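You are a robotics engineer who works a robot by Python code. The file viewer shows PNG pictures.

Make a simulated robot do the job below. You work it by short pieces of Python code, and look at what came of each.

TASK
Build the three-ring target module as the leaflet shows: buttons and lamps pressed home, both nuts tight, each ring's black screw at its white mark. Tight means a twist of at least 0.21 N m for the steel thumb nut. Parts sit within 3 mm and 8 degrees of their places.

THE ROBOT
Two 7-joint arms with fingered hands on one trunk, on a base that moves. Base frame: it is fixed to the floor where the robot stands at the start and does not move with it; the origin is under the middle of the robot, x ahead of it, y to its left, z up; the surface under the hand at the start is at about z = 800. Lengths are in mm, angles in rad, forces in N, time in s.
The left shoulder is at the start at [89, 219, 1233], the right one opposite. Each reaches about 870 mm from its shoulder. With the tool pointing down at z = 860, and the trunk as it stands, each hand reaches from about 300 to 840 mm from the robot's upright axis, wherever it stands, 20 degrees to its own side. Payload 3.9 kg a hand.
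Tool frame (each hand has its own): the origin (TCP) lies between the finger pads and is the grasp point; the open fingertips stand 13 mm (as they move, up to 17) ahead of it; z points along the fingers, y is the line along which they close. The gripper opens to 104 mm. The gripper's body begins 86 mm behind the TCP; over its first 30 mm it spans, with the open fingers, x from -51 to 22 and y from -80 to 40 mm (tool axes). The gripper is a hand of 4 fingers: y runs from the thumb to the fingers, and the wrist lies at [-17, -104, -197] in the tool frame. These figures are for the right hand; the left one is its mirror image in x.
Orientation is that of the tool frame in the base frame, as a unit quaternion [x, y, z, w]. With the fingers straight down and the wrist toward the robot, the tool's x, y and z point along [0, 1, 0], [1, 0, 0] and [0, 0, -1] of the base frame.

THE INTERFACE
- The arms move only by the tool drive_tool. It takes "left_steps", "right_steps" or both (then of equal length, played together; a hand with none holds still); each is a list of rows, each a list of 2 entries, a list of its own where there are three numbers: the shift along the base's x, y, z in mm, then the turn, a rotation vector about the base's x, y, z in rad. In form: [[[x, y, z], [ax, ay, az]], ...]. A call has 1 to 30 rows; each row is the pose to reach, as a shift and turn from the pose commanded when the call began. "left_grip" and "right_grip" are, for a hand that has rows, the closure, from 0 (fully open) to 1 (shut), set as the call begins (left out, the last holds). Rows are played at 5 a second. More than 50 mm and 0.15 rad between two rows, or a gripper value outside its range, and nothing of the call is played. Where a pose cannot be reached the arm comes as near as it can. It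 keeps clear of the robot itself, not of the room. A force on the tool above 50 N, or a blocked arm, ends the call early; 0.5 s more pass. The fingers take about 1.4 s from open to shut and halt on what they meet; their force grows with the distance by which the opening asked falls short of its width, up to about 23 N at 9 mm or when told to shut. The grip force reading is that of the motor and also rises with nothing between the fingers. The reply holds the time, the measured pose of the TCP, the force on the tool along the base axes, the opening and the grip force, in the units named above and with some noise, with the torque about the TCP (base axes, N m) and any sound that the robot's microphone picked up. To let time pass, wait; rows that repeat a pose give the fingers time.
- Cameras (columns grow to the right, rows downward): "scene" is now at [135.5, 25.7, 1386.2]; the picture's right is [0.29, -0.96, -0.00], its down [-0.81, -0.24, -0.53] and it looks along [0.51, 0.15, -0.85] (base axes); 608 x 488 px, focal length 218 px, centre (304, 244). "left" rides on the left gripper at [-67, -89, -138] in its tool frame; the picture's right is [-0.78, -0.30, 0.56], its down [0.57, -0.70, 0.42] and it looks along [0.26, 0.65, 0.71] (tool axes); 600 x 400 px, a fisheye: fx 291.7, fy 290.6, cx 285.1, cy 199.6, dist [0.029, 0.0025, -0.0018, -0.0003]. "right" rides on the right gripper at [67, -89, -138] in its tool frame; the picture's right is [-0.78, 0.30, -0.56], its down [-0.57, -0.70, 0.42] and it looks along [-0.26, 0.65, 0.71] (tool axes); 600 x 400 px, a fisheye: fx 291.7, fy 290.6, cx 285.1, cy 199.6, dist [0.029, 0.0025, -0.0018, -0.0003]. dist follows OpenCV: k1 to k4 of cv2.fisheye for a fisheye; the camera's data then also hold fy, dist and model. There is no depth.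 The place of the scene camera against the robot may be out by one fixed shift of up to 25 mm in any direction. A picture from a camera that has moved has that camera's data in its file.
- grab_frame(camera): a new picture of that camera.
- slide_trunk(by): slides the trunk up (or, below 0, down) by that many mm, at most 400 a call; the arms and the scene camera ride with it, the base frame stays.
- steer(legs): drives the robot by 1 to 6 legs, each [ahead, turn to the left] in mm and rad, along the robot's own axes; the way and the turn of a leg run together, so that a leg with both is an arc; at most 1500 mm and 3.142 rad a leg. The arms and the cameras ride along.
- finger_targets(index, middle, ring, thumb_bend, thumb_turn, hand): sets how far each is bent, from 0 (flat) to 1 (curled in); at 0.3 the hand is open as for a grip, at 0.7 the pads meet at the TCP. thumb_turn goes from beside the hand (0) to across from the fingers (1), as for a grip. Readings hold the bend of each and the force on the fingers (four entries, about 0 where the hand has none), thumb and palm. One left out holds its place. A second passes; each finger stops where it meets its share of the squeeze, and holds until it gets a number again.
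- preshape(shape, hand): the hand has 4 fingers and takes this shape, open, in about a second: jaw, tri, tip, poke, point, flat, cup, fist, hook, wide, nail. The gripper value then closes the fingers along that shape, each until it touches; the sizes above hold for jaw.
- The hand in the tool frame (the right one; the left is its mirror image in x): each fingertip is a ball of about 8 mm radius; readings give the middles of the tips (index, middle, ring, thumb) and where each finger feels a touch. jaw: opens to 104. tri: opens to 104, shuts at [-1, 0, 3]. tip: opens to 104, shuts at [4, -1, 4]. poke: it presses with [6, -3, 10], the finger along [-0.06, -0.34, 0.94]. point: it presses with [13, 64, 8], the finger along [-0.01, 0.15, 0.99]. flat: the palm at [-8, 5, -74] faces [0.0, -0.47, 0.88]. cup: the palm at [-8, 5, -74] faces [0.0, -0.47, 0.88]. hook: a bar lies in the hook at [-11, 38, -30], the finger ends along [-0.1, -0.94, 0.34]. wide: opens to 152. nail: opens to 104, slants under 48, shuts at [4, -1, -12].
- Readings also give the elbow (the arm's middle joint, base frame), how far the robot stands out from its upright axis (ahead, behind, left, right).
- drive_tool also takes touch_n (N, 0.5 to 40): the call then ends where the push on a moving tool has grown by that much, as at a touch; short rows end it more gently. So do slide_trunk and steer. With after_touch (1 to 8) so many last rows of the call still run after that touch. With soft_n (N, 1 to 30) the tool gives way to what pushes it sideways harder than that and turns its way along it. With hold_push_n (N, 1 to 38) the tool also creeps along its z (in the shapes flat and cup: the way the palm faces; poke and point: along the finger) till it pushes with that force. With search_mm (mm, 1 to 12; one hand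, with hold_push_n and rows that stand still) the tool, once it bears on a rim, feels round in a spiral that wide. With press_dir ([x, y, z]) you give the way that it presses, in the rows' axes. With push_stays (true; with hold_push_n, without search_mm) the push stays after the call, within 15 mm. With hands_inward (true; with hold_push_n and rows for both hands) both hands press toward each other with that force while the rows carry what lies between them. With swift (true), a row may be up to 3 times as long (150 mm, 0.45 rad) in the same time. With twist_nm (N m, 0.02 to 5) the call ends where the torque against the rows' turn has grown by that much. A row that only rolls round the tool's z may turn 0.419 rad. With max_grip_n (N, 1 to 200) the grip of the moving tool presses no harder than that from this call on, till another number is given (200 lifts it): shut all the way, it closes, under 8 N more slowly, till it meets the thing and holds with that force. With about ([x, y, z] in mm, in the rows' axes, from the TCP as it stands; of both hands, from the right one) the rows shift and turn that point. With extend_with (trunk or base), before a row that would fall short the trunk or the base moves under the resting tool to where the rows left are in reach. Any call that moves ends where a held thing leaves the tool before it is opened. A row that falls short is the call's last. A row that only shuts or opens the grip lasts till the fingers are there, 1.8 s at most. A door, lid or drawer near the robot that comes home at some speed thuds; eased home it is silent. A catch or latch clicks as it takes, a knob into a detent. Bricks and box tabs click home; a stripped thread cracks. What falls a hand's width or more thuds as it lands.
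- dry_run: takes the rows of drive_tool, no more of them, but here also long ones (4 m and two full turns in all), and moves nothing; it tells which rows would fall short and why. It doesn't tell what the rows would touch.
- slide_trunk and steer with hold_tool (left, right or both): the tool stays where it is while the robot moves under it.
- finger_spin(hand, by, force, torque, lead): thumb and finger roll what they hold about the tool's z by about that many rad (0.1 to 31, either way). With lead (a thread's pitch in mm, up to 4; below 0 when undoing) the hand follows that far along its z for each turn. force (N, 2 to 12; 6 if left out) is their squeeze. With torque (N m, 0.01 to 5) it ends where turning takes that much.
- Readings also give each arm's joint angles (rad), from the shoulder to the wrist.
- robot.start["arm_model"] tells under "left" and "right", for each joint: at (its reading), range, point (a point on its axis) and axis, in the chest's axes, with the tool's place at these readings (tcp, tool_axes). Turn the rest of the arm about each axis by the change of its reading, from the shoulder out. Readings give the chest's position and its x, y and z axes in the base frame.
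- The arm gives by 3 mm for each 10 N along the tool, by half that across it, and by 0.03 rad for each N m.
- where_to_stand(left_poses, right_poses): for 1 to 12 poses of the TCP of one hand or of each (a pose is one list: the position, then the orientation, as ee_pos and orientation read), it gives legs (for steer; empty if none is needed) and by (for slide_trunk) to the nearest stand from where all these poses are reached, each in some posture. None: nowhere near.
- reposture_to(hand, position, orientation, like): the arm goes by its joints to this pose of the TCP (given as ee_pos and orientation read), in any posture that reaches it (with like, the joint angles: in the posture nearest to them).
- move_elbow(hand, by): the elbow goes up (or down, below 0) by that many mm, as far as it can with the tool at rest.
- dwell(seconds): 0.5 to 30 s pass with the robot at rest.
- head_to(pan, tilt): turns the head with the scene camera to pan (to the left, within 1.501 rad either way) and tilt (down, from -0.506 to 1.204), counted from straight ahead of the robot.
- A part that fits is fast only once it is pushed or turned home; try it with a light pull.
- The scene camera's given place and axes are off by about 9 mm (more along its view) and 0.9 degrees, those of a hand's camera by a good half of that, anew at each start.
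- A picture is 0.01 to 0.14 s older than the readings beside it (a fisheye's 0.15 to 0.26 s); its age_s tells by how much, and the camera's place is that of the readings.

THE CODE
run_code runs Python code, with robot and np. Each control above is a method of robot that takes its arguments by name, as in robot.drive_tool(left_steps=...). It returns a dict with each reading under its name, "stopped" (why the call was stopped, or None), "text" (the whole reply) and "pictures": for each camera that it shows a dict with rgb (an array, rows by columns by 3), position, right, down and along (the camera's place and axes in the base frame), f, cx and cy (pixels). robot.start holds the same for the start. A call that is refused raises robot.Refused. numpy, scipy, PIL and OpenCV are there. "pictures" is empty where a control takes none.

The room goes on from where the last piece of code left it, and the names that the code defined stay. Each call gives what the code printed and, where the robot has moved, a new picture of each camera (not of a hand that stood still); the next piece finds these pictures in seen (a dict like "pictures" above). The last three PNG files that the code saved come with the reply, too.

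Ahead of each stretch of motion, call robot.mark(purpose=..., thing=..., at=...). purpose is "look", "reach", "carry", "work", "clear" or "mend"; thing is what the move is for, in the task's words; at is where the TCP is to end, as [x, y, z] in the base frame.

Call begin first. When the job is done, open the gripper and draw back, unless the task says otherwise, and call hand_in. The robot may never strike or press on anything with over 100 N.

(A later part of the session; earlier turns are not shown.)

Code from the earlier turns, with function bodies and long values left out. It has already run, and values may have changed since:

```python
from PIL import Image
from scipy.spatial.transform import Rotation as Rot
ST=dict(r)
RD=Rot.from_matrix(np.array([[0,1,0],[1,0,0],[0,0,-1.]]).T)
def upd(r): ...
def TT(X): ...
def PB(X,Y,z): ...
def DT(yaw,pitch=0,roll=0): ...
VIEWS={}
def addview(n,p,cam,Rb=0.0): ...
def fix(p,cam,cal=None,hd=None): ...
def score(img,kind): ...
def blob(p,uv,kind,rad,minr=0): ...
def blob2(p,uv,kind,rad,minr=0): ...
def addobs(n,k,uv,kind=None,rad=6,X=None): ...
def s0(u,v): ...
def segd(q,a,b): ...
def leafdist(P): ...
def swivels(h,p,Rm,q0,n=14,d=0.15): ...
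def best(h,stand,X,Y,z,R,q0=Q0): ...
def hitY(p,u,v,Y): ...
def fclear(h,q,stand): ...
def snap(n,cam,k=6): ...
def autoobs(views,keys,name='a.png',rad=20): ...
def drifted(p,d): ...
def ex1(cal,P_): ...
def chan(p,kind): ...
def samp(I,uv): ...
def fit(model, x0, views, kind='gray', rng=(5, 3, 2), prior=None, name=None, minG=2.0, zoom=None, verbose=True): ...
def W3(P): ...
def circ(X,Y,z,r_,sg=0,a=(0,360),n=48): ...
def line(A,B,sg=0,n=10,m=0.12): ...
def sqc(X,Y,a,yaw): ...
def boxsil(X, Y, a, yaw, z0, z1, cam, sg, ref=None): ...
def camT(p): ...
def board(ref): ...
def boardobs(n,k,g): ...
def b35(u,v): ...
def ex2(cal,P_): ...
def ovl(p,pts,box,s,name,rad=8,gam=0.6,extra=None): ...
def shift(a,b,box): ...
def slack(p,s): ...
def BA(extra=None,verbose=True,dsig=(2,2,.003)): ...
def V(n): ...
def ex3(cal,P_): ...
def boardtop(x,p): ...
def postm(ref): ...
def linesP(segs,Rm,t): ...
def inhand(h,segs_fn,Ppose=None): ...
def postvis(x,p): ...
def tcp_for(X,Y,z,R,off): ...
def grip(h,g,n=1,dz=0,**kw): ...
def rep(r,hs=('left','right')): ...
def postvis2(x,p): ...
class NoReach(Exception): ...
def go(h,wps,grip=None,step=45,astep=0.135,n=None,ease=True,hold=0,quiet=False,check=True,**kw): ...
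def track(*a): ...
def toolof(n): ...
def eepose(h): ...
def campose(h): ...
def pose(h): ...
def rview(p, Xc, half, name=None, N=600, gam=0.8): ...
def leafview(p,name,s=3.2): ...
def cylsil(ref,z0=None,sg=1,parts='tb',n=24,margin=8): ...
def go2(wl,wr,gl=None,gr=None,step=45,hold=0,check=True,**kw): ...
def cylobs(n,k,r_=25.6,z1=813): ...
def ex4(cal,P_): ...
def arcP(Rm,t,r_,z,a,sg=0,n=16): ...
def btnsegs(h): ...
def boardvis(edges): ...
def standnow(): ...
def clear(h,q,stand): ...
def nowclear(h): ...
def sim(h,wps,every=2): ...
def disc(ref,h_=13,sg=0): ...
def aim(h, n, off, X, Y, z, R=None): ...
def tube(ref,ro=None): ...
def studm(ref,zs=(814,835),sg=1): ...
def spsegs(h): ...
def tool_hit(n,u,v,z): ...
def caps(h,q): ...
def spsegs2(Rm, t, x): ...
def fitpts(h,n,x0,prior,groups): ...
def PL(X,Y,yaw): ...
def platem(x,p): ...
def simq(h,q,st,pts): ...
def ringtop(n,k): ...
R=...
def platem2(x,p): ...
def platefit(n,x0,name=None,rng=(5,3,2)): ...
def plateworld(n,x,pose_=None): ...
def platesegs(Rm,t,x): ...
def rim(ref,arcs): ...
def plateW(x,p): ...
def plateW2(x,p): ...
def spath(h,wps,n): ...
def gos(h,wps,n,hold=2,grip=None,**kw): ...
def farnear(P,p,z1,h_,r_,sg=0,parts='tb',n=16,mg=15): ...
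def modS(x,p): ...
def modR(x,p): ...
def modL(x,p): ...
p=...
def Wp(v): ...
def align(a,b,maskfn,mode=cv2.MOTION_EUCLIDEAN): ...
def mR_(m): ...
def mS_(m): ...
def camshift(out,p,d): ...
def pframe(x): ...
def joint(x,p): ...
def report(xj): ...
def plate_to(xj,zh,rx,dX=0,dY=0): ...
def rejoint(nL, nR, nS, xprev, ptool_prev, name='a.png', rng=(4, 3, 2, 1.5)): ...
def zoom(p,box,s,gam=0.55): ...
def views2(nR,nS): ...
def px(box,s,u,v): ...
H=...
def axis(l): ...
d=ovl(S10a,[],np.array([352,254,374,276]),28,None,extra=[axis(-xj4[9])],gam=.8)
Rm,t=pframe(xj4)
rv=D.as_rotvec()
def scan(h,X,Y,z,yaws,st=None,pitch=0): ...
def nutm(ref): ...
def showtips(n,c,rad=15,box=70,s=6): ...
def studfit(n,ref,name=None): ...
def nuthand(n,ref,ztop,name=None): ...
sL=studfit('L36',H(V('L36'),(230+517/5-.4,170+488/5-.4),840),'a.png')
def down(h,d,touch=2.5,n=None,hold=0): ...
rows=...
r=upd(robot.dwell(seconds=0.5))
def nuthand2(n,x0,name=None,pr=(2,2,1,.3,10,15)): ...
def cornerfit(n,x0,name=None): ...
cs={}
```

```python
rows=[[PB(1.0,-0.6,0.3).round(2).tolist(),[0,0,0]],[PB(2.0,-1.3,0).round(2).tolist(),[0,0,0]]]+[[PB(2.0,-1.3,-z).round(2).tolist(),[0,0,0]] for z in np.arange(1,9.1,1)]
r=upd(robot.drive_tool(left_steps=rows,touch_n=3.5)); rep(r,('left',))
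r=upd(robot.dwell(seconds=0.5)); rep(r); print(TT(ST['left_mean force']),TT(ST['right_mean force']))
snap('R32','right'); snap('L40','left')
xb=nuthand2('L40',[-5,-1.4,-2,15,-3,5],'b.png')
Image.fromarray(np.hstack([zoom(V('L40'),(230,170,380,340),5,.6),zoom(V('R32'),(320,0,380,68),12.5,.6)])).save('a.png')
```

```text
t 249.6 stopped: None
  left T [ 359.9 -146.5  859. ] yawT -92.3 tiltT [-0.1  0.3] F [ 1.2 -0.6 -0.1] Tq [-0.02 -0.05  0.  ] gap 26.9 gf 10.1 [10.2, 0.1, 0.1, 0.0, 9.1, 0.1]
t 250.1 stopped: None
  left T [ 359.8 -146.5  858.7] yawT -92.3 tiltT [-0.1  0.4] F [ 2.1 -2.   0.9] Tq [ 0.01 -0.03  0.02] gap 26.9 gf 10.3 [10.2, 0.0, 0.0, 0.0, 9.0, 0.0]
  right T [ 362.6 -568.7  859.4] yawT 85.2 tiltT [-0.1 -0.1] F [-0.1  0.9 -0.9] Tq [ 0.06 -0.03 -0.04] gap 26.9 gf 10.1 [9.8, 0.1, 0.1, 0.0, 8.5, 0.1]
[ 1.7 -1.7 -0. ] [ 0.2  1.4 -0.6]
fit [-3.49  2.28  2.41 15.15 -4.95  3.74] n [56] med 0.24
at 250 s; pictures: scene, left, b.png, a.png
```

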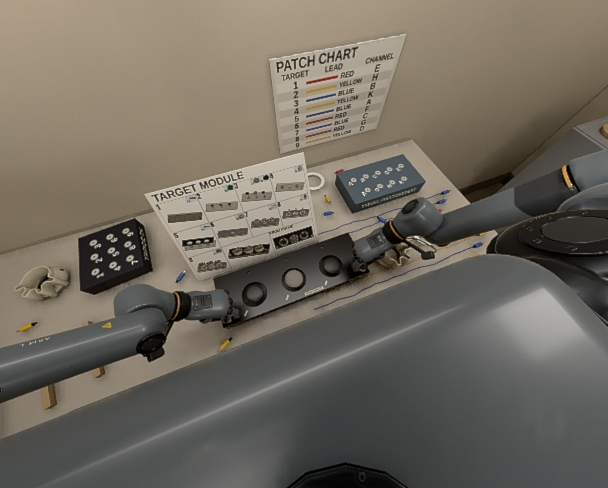

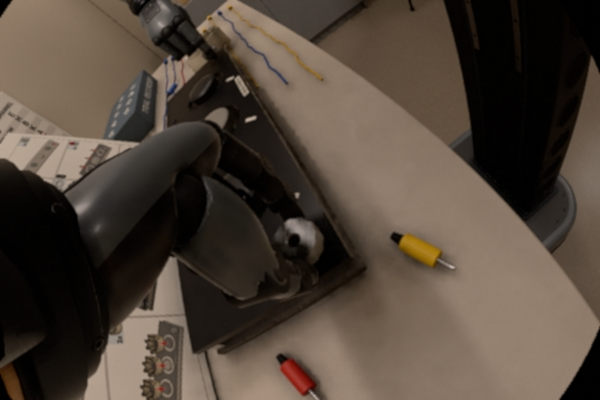

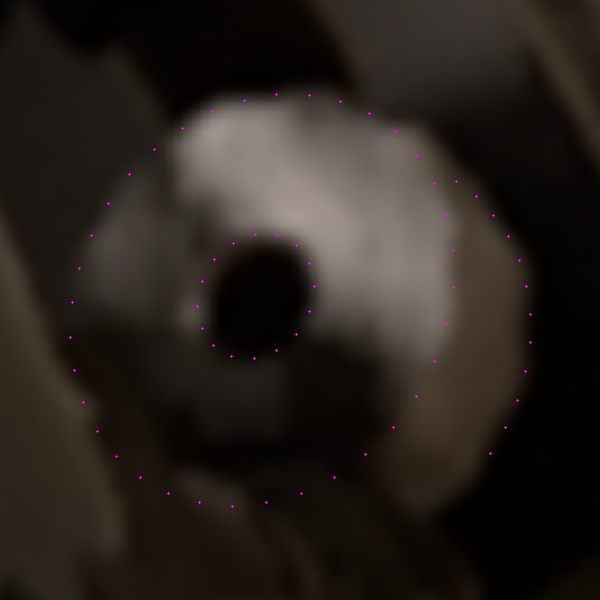

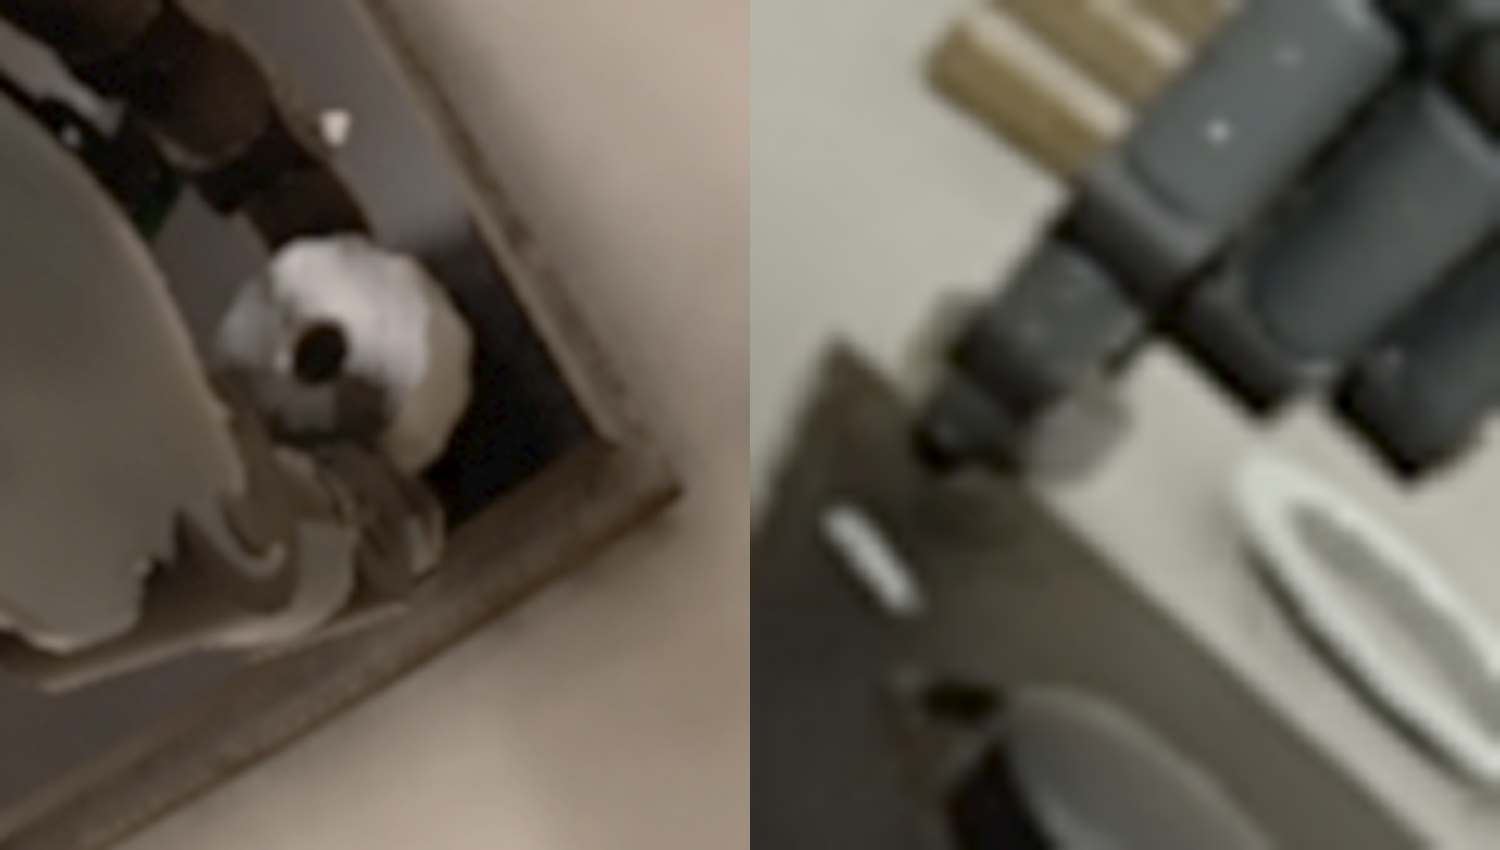

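```python
rows=[[PB(0.6,-0.9,-z).round(2).tolist(),[0,0,0]] for z in np.arange(1,7.1,1)]
r=upd(robot.drive_tool(left_steps=rows,touch_n=4)); rep(r,('left',))
rows=[[PB(0,0.5,-z).round(2).tolist(),[0,0,0]] for z in np.arange(1,7.1,1)]
r=upd(robot.drive_tool(right_steps=rows,touch_n=4)); rep(r,('right',))
r=upd(robot.dwell(seconds=0.5)); rep(r); print(TT(ST['left_mean force']),TT(ST['right_mean force']))
snap('R33','right'); snap('L41','left')
def two(nL,nR,name='a.png'): Image.fromarray(np.hstack([zoom(V(nL),(230,170,380,340),5,.6),zoom(V(nR),(190,170,340,340),5,.6)])).save(name)
two('L41','R33')
```

```text
t 251.5 stopped: stopped in row 4 (left hand): the force on the tool changed by as much as was asked; the commanded pose now lies on the row's line, as far along as the tool got
  left T [ 360.5 -146.9  856.3] yawT -92.3 tiltT [-0.1  0.4] F [-0.1  0.   1.1] Tq [-0.01  0.01 -0.03] gap 26.9 gf 10.3 [10.0, 0.0, 0.0, 0.1, 9.9, 0.0]
t 253.0 stopped: stopped in row 5 (right hand): the force on the tool changed by as much as was asked; the commanded pose now lies on the row's line, as far along as the tool got
  right T [ 362.4 -569.4  858.5] yawT 85.2 tiltT [-0.1 -0.2] F [-1.3  0.9  0.8] Tq [ 0.01  0.01 -0.03] gap 27.6 gf 10.0 [9.4, 0.0, 0.1, 0.0, 9.2, 0.0]
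t 253.5 stopped: None
  left T [ 360.4 -146.9  856.3] yawT -92.3 tiltT [-0.   0.4] F [ 1.  -0.4  1.7] Tq [-0.03 -0.04 -0.04] gap 26.9 gf 9.8 [9.6, 0.1, 0.0, 0.1, 10.1, 0.0]
  right T [ 362.4 -569.4  858.5] yawT 85.2 tiltT [-0.1 -0.2] F [-0.4  0.5  1.2] Tq [0.   0.01 0.  ] gap 27.6 gf 10.1 [9.3, 0.1, 0.1, 0.1, 9.4, 0.0]
[0.6 0.  0.8] [-0.1  0.2  1.3]
at 253 s; pictures: scene, a.png
```

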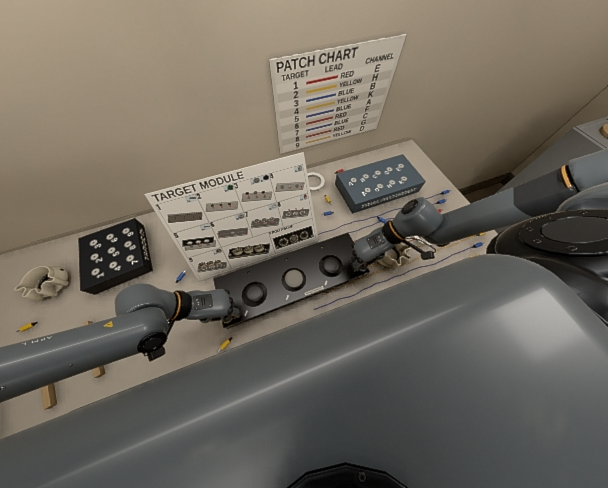

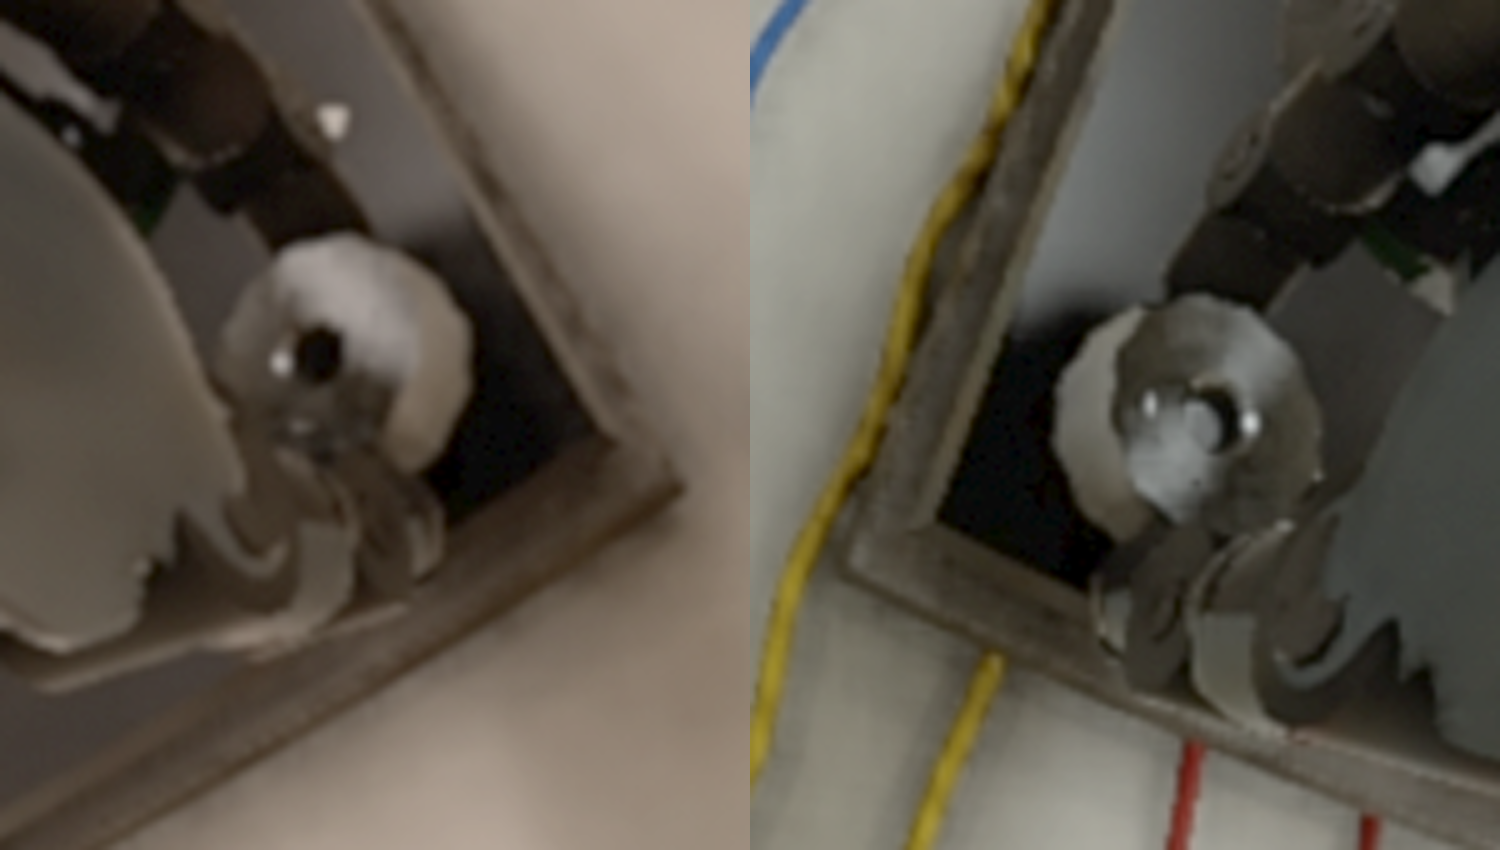

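```python
robot.mark(purpose='work',thing='right thumb nut',at=(pose('right')[0]+[0,0,-4]).round().tolist())
r=upd(robot.finger_spin(hand='right',by=6.28,force=6,torque=0.28,lead=1.25)); rep(r,('right',)); print(ST['right_fingertips'])
snap('R34','right')
Image.fromarray(np.hstack([zoom(V('R33'),(220,190,330,320),7,.6),zoom(V('R34'),(220,190,330,320),7,.6)])).save('a.png')
```

```text
t 295.4 stopped: the grip shut on nothing
  right T [ 348.  -584.5  858.1] yawT 142.9 tiltT [ 0. -1.] F [ 1.4 -2.8 -0.1] Tq [-0.02 -0.01 -0.08] gap 0.8 gf 13.2 [0.1, 0.0, 0.0, 0.0, 0.0, 0.0]
  >> fingers rolled: 3.875 | strokes: 5 | stopped: the grip shut on nothing
[[6.3, -3.7, 2.7], [-11.3, -3.2, -56.9], [-30.7, -4.6, -63.7], [-0.2, -13.5, 1.8]]
at 295 s; pictures: scene, right, a.png
```

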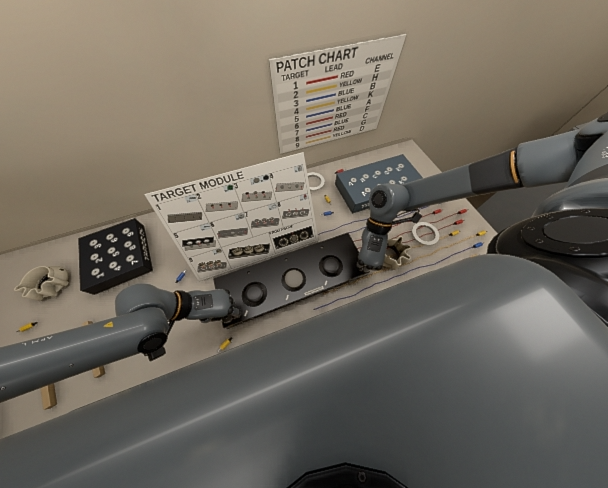

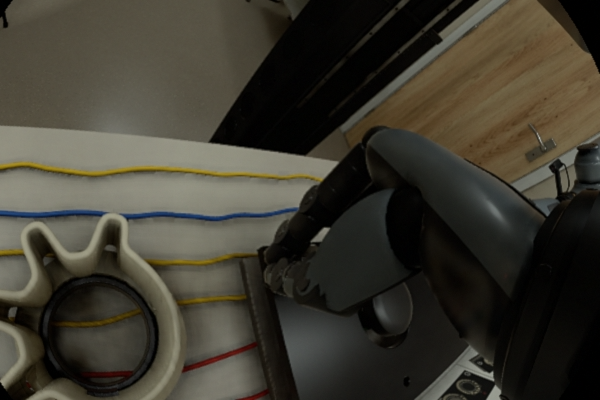

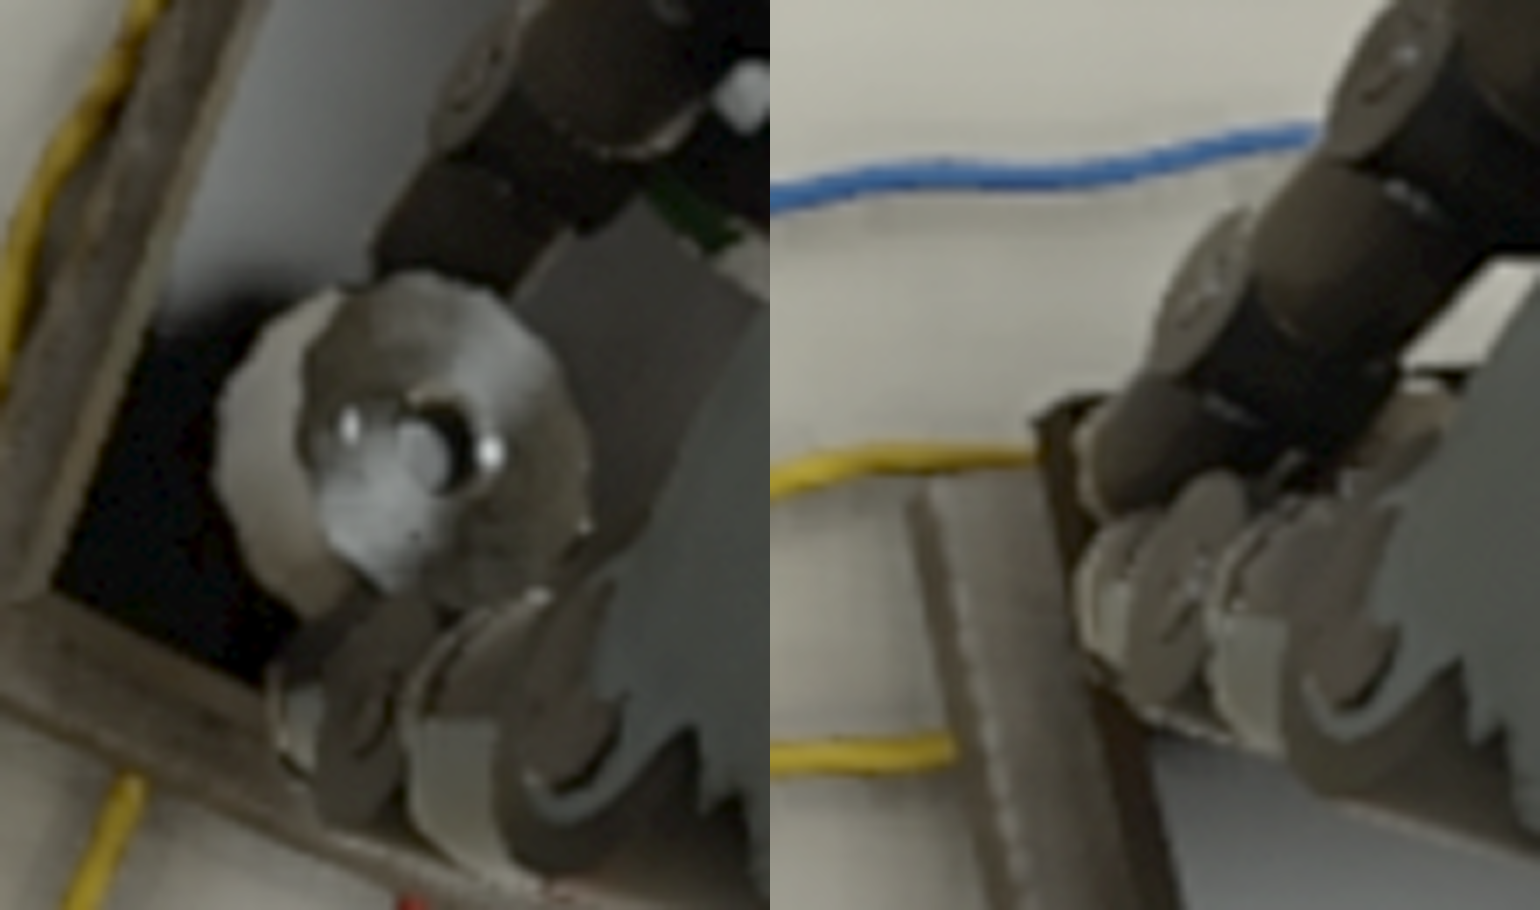

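```python
print(r['text'])
snap('S20','scene'); snap('L42','left')
Image.fromarray(np.vstack([zoom(V('S19'),(200,215,440,340),5,.8),zoom(V('S20'),(200,215,440,340),5,.8)])).save('a.png')
Image.fromarray(np.hstack([zoom(V('L41'),(150,0,400,330),3,.6),zoom(V('L42'),(150,0,400,330),3,.6)])).save('b.png')
ovl(V('R34'),[PB(359.5,-571,857)],np.array([220,200,400,350]),6,'c.png',rad=0,extra=[circ(359.5,-571,856,15)[0],circ(359.5,-571,842,15)[0]],gam=.5)
```

```text
t: 295.4
left_ee_pos: [386.4, -44.4, 856.7]
left_orientation: [0.993, 0.117, -0.001, -0.004]
left_ft_force: [-0.1, 1.5, -0.3]
left_mean force: [-0.83, 1.83, -0.26]
left_torque: [-0.01, 0.04, 0.02]
left_finger_gap: 27.0
left_finger_force: 9.9
left_shape: tip
left_bend: [0.62, 1.0, 1.0, 0.6, 1.0]
left_finger forces: [8.9, 0.1, 0.0, 0.0, 10.0, 0.0]
left_fingertips: [[-8.2, 18.4, 4.5], [11.8, -2.0, -56.4], [29.5, -4.1, -63.2], [-0.1, -23.8, 2.8]]
left_touch: [[-8.2, 13.6, 3.1], -, -, [-1.0, -16.1, 4.0]]
left_joint angles: [0.768, 1.422, -1.74, 2.349, 1.089, -0.344, -0.531]
left_elbow: [202.4, 255.5, 1290.6]
right_ee_pos: [493.3, -467.3, 857.9]
right_orientation: [-0.564, 0.826, -0.008, -0.003]
right_ft_force: [2.1, -2.3, -0.1]
right_mean force: [1.62, -4.68, 0.23]
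right_torque: [-0.02, -0.02, -0.08]
right_finger_gap: 0.8
right_finger_force: 13.2
right_shape: tip
right_bend: [0.73, 1.0, 1.0, 0.66, 1.0]
right_finger forces: [0.1, 0.0, 0.0, 0.0, 0.0, 0.0]
right_fingertips: [[6.3, -3.7, 2.7], [-11.3, -3.2, -56.9], [-30.7, -4.6, -63.7], [-0.2, -13.5, 1.8]]
right_joint angles: [0.827, 1.435, -1.703, 1.789, -1.121, 1.019, 0.815]
right_elbow: [470.4, -691.6, 1302.0]
trunk travel left (down, up): [-771.0, 169.0]
robot x, y, heading: [158.2, -268.4, 0.268]
stands out: [421.0, 237.0, 566.0, 562.0]
chest position: [154.9, -270.0, 1319.0]
chest axes: [[0.9639, 0.2664, -0.0002], [-0.2664, 0.9639, 0.0003], [0.0003, -0.0002, 1.0]]
head pan, tilt: [-0.351, 1.098]
fingers rolled: 3.875
strokes: 5
stopped: the grip shut on nothing
at 295 s; pictures: a.png, b.png, c.png
```

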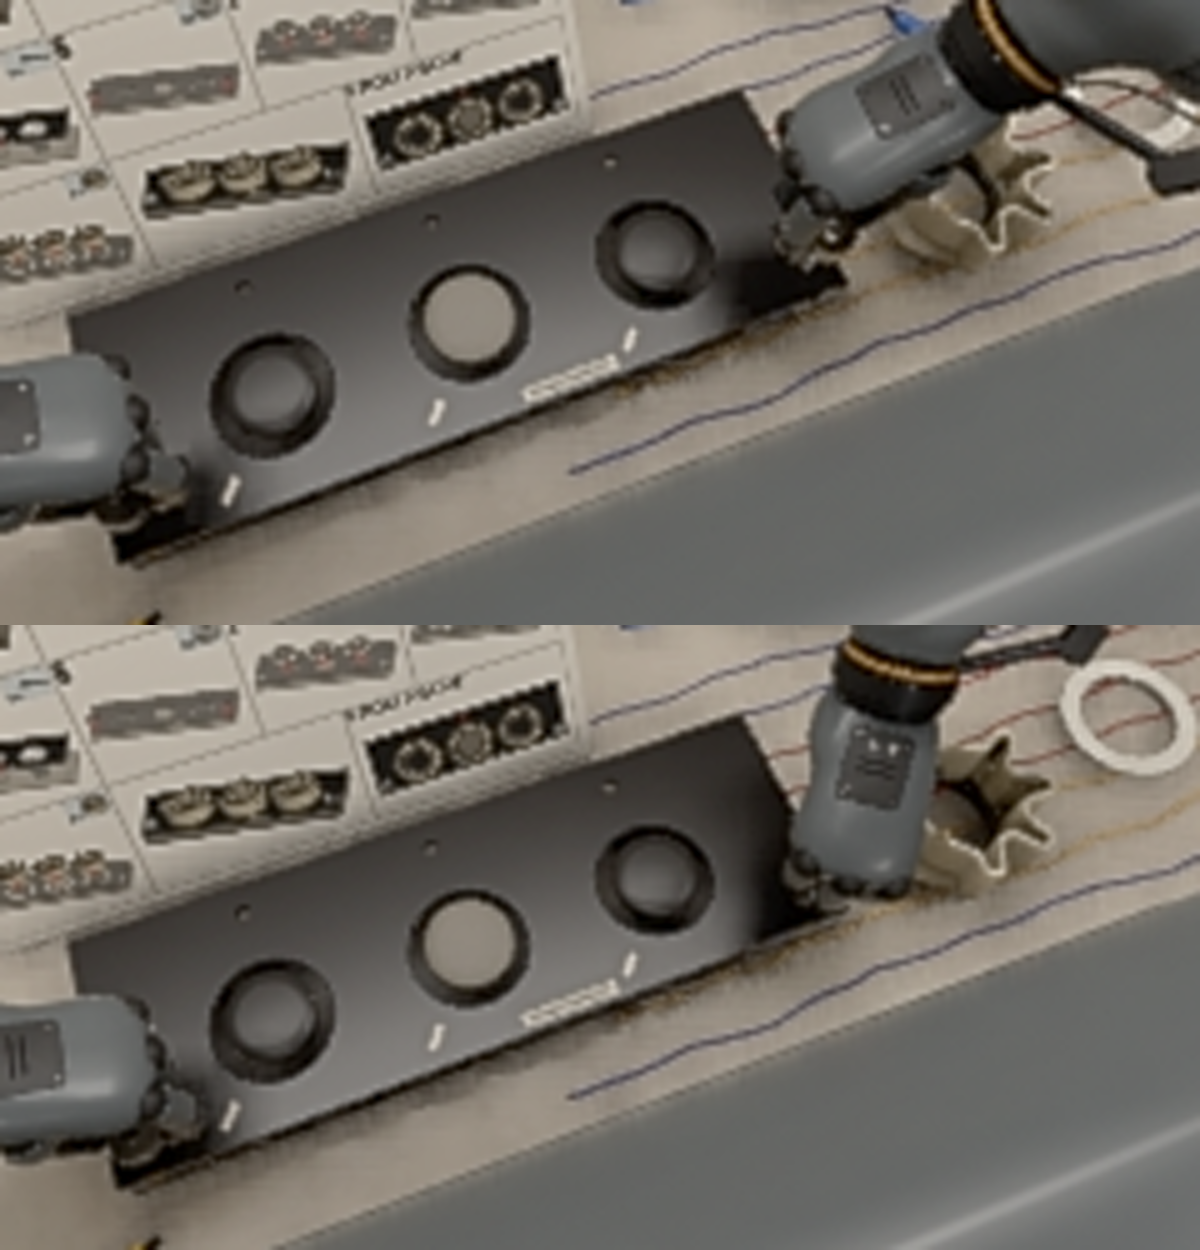

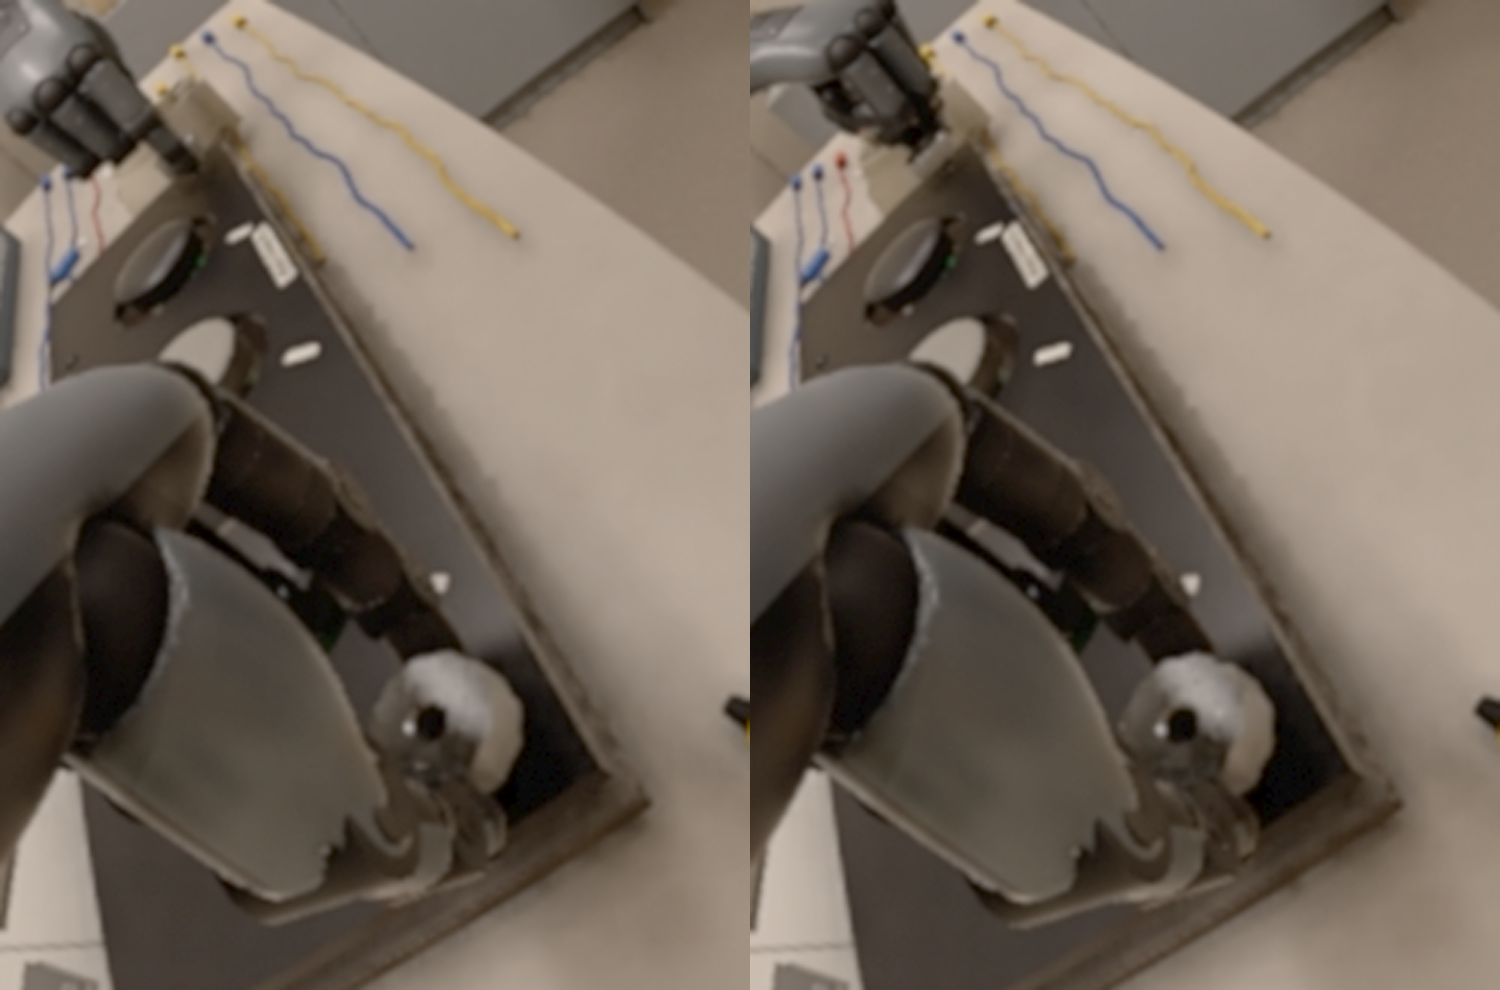

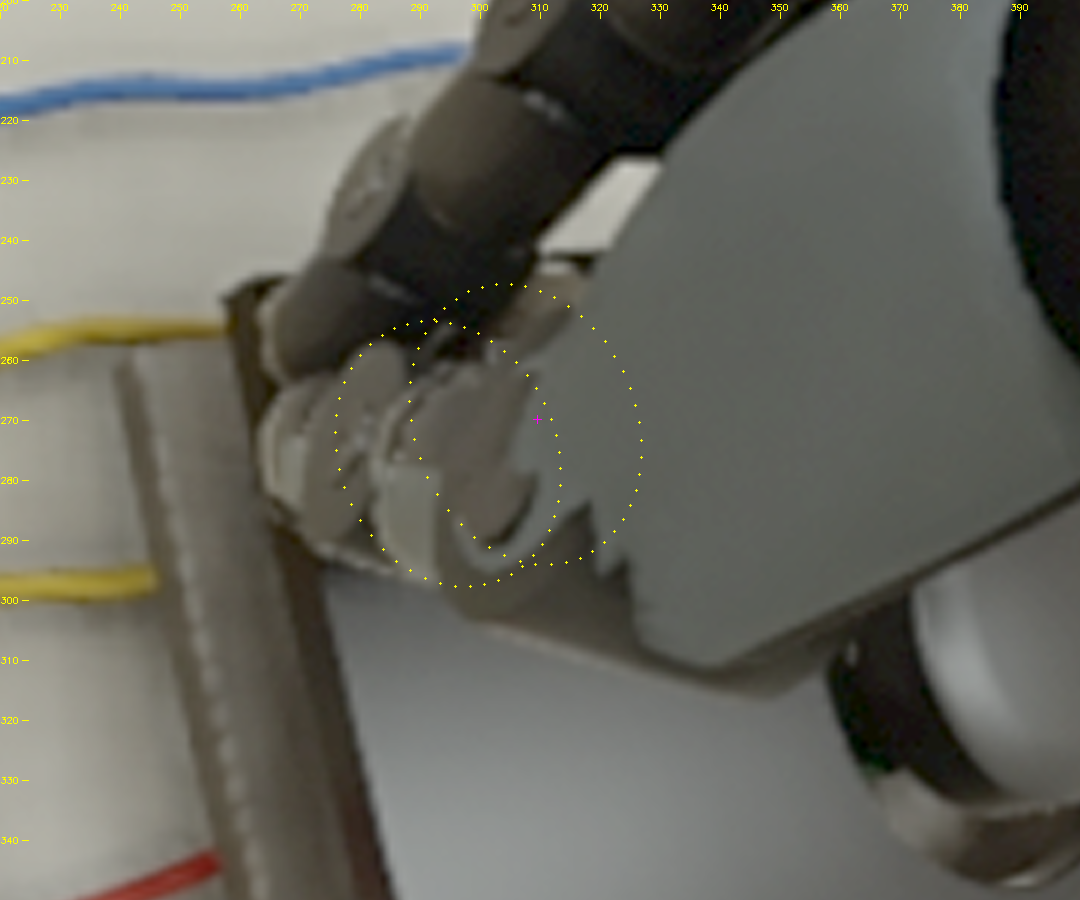

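```python
STUDR=np.array([359.6,-570.8]); OFFR=np.array([3.5,-1.4,0])
Rr=DT(143); t=tcp_for(*STUDR,857,Rr,OFFR); p,R=pose('right')
robot.mark(purpose='mend',thing='right thumb nut',at=t.round().tolist())
d=t-p; rv=(Rr*R.inv()).as_rotvec(); away=-d/np.linalg.norm(d)*1.0
rows=[[away.round(2).tolist(),[0,0,0]]]*3+[[(d*k).round(2).tolist(),(rv*k).round(5).tolist()] for k in(.15,.45,.8,1,1,1)]
r=upd(robot.drive_tool(right_steps=rows,right_grip=0.53)); rep(r,('right',)); print(ST['right_fingertips'])
snap('R35','right')
Image.fromarray(np.hstack([zoom(V('R33'),(220,190,330,320),7,.6),zoom(V('R35'),(220,190,330,320),7,.6)])).save('a.png')
def turnrows(h,ang,per=0.4,dz=0,ease=True):
    n=int(np.ceil(abs(ang)/per+(0.9 if ease else 0))); w=np.ones(n)
    if ease and n>2: w[0]=w[-1]=0.55
    s=np.cumsum(w)/w.sum(); ax=pose(h)[1].apply([0,0,1.]); ax=np.array([0,0,-1.])
    return [[[0,0,round(dz*k,2)],(ax*ang*k).round(5).tolist()] for k in s]
for h,ang in(('right',-1.6),('right',2.1),('left',-1.2),('left',2.6)):
    print(h,ang,robot.dry_run(**{h+'_steps':turnrows(h,ang,0.15)})['text'][:300])
```

```text
Traceback (most recent call last):
  File "code131", line 2, in <module>
    Rr=DT(143); t=tcp_for(*STUDR,857,Rr,OFFR); p,R=pose('right')
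  File "code9", line 4, in DT
    def DT(yaw,pitch=0,roll=0): return down(yaw+TD,pitch,roll)
                                       ~~~~^^^^^^^^^^^^^^^^^^^
  File "code123", line 6, in down
    n=n or int(np.ceil(d/1.5)); rows=[[[0,0,-d*(i+1)/n],[0,0,0]] for i in range(n)]; rows+=[rows[-1]]*hold
                                                                                            ~~~~^^^^
IndexError: list index out of range
at 295 s; pictures: none, as the robot has not moved
```

```python
import linecache
lower=down
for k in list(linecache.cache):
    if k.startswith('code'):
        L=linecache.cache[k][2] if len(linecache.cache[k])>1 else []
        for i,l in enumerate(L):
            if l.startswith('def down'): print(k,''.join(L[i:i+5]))
defs={}
import re
for k in sorted([k for k in linecache.cache if re.fullmatch(r'code\d+',k)],key=lambda s:int(s[4:])):
    for l in linecache.cache[k][2]:
        m=re.match(r'def (\w+)',l)
        if m: defs.setdefault(m.group(1),[]).append(k)
print({k:v for k,v in defs.items() if len(v)>1}); print(list(defs))
```

```text
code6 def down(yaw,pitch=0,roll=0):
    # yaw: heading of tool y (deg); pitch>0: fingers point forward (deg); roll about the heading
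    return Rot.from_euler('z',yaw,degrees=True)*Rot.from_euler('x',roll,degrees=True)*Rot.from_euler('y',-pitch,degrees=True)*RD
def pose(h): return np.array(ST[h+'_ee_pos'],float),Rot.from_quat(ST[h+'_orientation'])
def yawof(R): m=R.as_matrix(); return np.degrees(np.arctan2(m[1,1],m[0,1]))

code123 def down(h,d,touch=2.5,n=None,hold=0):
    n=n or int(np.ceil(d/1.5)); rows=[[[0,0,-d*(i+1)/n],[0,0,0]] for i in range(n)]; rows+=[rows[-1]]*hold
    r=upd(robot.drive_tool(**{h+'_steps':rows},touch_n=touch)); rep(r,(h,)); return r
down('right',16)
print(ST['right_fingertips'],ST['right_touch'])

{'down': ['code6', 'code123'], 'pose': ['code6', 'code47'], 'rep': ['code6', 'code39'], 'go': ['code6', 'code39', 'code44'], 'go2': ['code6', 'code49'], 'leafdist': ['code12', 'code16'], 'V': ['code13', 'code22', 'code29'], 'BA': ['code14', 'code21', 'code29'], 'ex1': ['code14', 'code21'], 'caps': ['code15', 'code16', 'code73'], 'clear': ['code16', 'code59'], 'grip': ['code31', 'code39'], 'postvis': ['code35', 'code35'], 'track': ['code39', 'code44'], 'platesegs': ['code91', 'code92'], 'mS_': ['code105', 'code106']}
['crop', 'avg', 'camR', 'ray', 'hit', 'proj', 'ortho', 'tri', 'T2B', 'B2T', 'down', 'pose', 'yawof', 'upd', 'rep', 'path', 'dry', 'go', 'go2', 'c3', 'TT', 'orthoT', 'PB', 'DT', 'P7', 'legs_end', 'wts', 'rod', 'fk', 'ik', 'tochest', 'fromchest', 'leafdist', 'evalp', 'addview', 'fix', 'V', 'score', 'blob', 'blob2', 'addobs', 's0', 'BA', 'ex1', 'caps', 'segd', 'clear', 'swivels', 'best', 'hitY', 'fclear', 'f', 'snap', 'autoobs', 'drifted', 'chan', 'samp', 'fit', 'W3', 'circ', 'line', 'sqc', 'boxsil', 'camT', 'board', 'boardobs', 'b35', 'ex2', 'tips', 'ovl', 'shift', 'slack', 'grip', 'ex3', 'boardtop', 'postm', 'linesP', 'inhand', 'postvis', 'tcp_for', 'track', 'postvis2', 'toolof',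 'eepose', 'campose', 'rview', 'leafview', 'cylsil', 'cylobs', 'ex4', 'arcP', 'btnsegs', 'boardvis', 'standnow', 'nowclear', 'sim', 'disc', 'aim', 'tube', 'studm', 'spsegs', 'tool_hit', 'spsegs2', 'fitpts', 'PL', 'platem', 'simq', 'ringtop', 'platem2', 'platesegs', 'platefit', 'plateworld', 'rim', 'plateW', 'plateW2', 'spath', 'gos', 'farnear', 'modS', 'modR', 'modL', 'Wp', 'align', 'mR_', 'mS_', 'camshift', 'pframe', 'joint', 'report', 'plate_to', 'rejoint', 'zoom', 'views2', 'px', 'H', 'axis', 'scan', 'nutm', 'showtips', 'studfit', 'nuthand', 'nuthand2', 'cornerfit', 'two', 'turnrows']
at 295 s; pictures: none, as the robot has not moved
```

```python
def down(yaw,pitch=0,roll=0):
    return Rot.from_euler('z',yaw,degrees=True)*Rot.from_euler('x',roll,degrees=True)*Rot.from_euler('y',-pitch,degrees=True)*RD
STUDR=np.array([359.6,-570.8]); OFFR=np.array([3.5,-1.4,0])
Rr=DT(143); t=tcp_for(*STUDR,857,Rr,OFFR); p,R=pose('right')
robot.mark(purpose='mend',thing='right thumb nut',at=t.round().tolist())
d=t-p; rv=(Rr*R.inv()).as_rotvec(); away=-d/np.linalg.norm(d)*1.0
rows=[[away.round(2).tolist(),[0,0,0]]]*3+[[(d*k).round(2).tolist(),(rv*k).round(5).tolist()] for k in(.15,.45,.8,1,1,1)]
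r=upd(robot.drive_tool(right_steps=rows,right_grip=0.53)); rep(r,('right',)); print(ST['right_fingertips'])
snap('R35','right')
Image.fromarray(np.hstack([zoom(V('R33'),(220,190,330,320),7,.6),zoom(V('R35'),(220,190,330,320),7,.6)])).save('a.png')
def turnrows(h,ang,per=0.4,dz=0,ease=True):
    n=int(np.ceil(abs(ang)/per+(0.9 if ease else 0))); w=np.ones(n)
    if ease and n>2: w[0]=w[-1]=0.55
    s=np.cumsum(w)/w.sum(); ax=np.array([0,0,-1.])
    return [[[0,0,round(dz*k,2)],(ax*ang*k).round(5).tolist()] for k in s]
for h,ang in(('right',-1.6),('right',2.1),('left',-1.2),('left',2.6)):
    print(h,ang,robot.dry_run(**{h+'_steps':turnrows(h,ang,0.15)})['text'][:300])
```

```text
t 302.2 stopped: None
  right T [ 360.8 -566.   856.3] yawT 143.0 tiltT [0.1 0.1] F [-0.4  0.3 -0.9] Tq [-0.02  0.02  0.  ] gap 44.9 gf 0.1 [0.0, 0.0, 0.0, 0.0, 0.0, 0.0]
[[9.8, 31.6, 4.6], [-10.8, -4.5, -46.1], [-30.0, -7.1, -53.4], [-0.1, -33.4, 2.9]]
right -1.6 every row is in reach
right fingertips at the last pose, as now bent (base frame): [[500.0, -479.0, 852.0], [492.0, -439.0, 903.0], [475.0, -430.0, 911.0], [512.0, -416.0, 854.0]]
right 2.1 every row is in reach
right fingertips at the last pose, as now bent (base frame): [[519.0, -420.0, 852.0], [504.0, -458.0, 903.0], [514.0, -475.0, 911.0], [475.0, -467.0, 854.0]]
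left -1.2 every row is in reach
left fingertips at the last pose, as now bent (base frame): [[404.0, -54.0, 853.0], [386.0, -33.0, 914.0], [387.0, -13.0, 921.0], [364.0, -41.0, 854.0]]
left 2.6 every row is in reach
left fingertips at the last pose, as now bent (base frame): [[379.0, -25.0, 853.0], [380.0, -53.0, 914.0], [368.0, -67.0, 921.0], [403.0, -60.0, 854.0]]
at 302 s; pictures: scene, right, a.png
```

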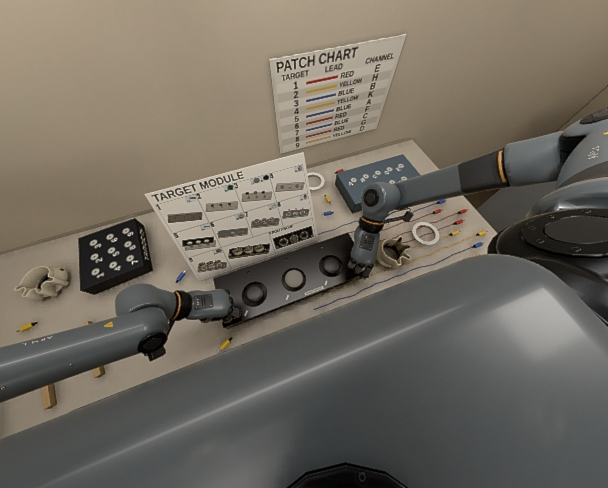

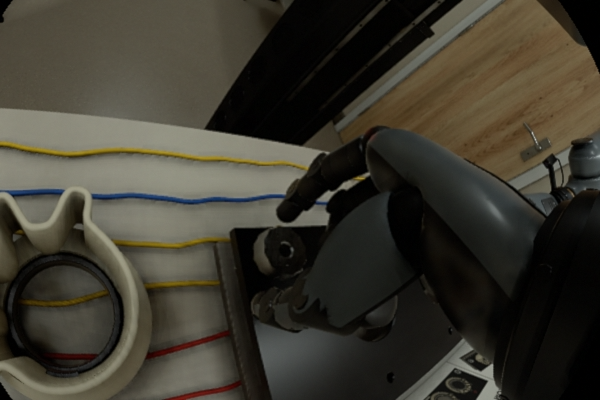

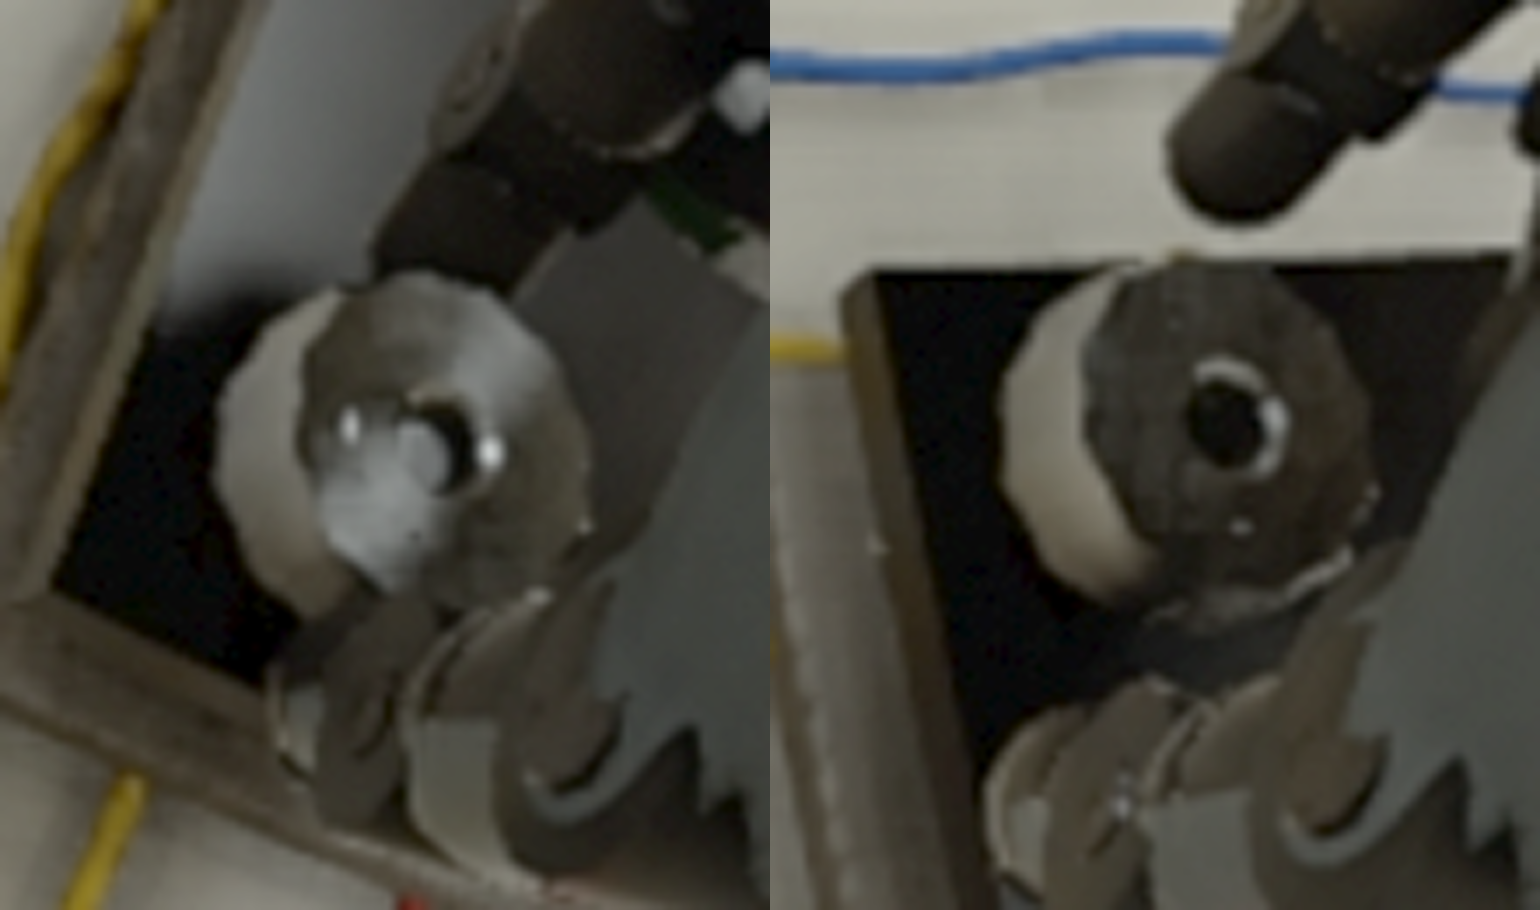

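```python
for n,uv in(('R33',(220+443/7-.43,190+443/7-.43)),('R35',(220+465/7-.43,190+418/7-.43))):
    p0,R0_=toolof(n)
    for z in(-3,-2,-1,0): o=tool_hit(n,*uv,z); print(n,o.round(1),TT(p0+R0_.apply(o)))
    print(TT(p0),TT(pose('right')[0]))
print('corner R35',H(V('R35'),(220+105/7-.43,190+273/7-.43),840),'R33',H(V('R33'),(220+50/7-.43,190+590/7-.43),840))
print(ST['right_joint angles'],[l for l in r['text'].split('\n') if 'allow' in l])
```

```text
R33 [ 4.6 -3.6 -3. ] [ 357.5 -573.3  862. ]
R33 [ 4.1 -2.9 -2. ] [ 358.  -572.7  861. ]
R33 [ 3.7 -2.3 -1. ] [ 358.5 -572.1  860. ]
R33 [ 3.2 -1.6  0. ] [ 359.  -571.4  859. ]
[ 362.3 -570.1  858.9] [ 360.8 -566.   856.3]
R35 [ 3.5 -0.3 -3. ] [ 358.9 -569.   859.8]
R35 [ 3.1  0.4 -2. ] [ 358.7 -568.2  858.8]
R35 [ 2.6  1.1 -1. ] [ 358.4 -567.5  857.8]
R35 [2.1 1.7 0. ] [ 358.1 -566.7  856.8]
[ 360.8 -566.   856.8] [ 360.8 -566.   856.3]
corner R35 [ 338.7 -589.   840. ] R33 [ 337.6 -591.6  840. ]
[0.838, 1.382, -1.689, 1.765, -1.11, 1.023, 0.836] ["right joints allow a turn about the tool's z of: [4.189, -3.316]"]
at 302 s; pictures: none, as the robot has not moved
```

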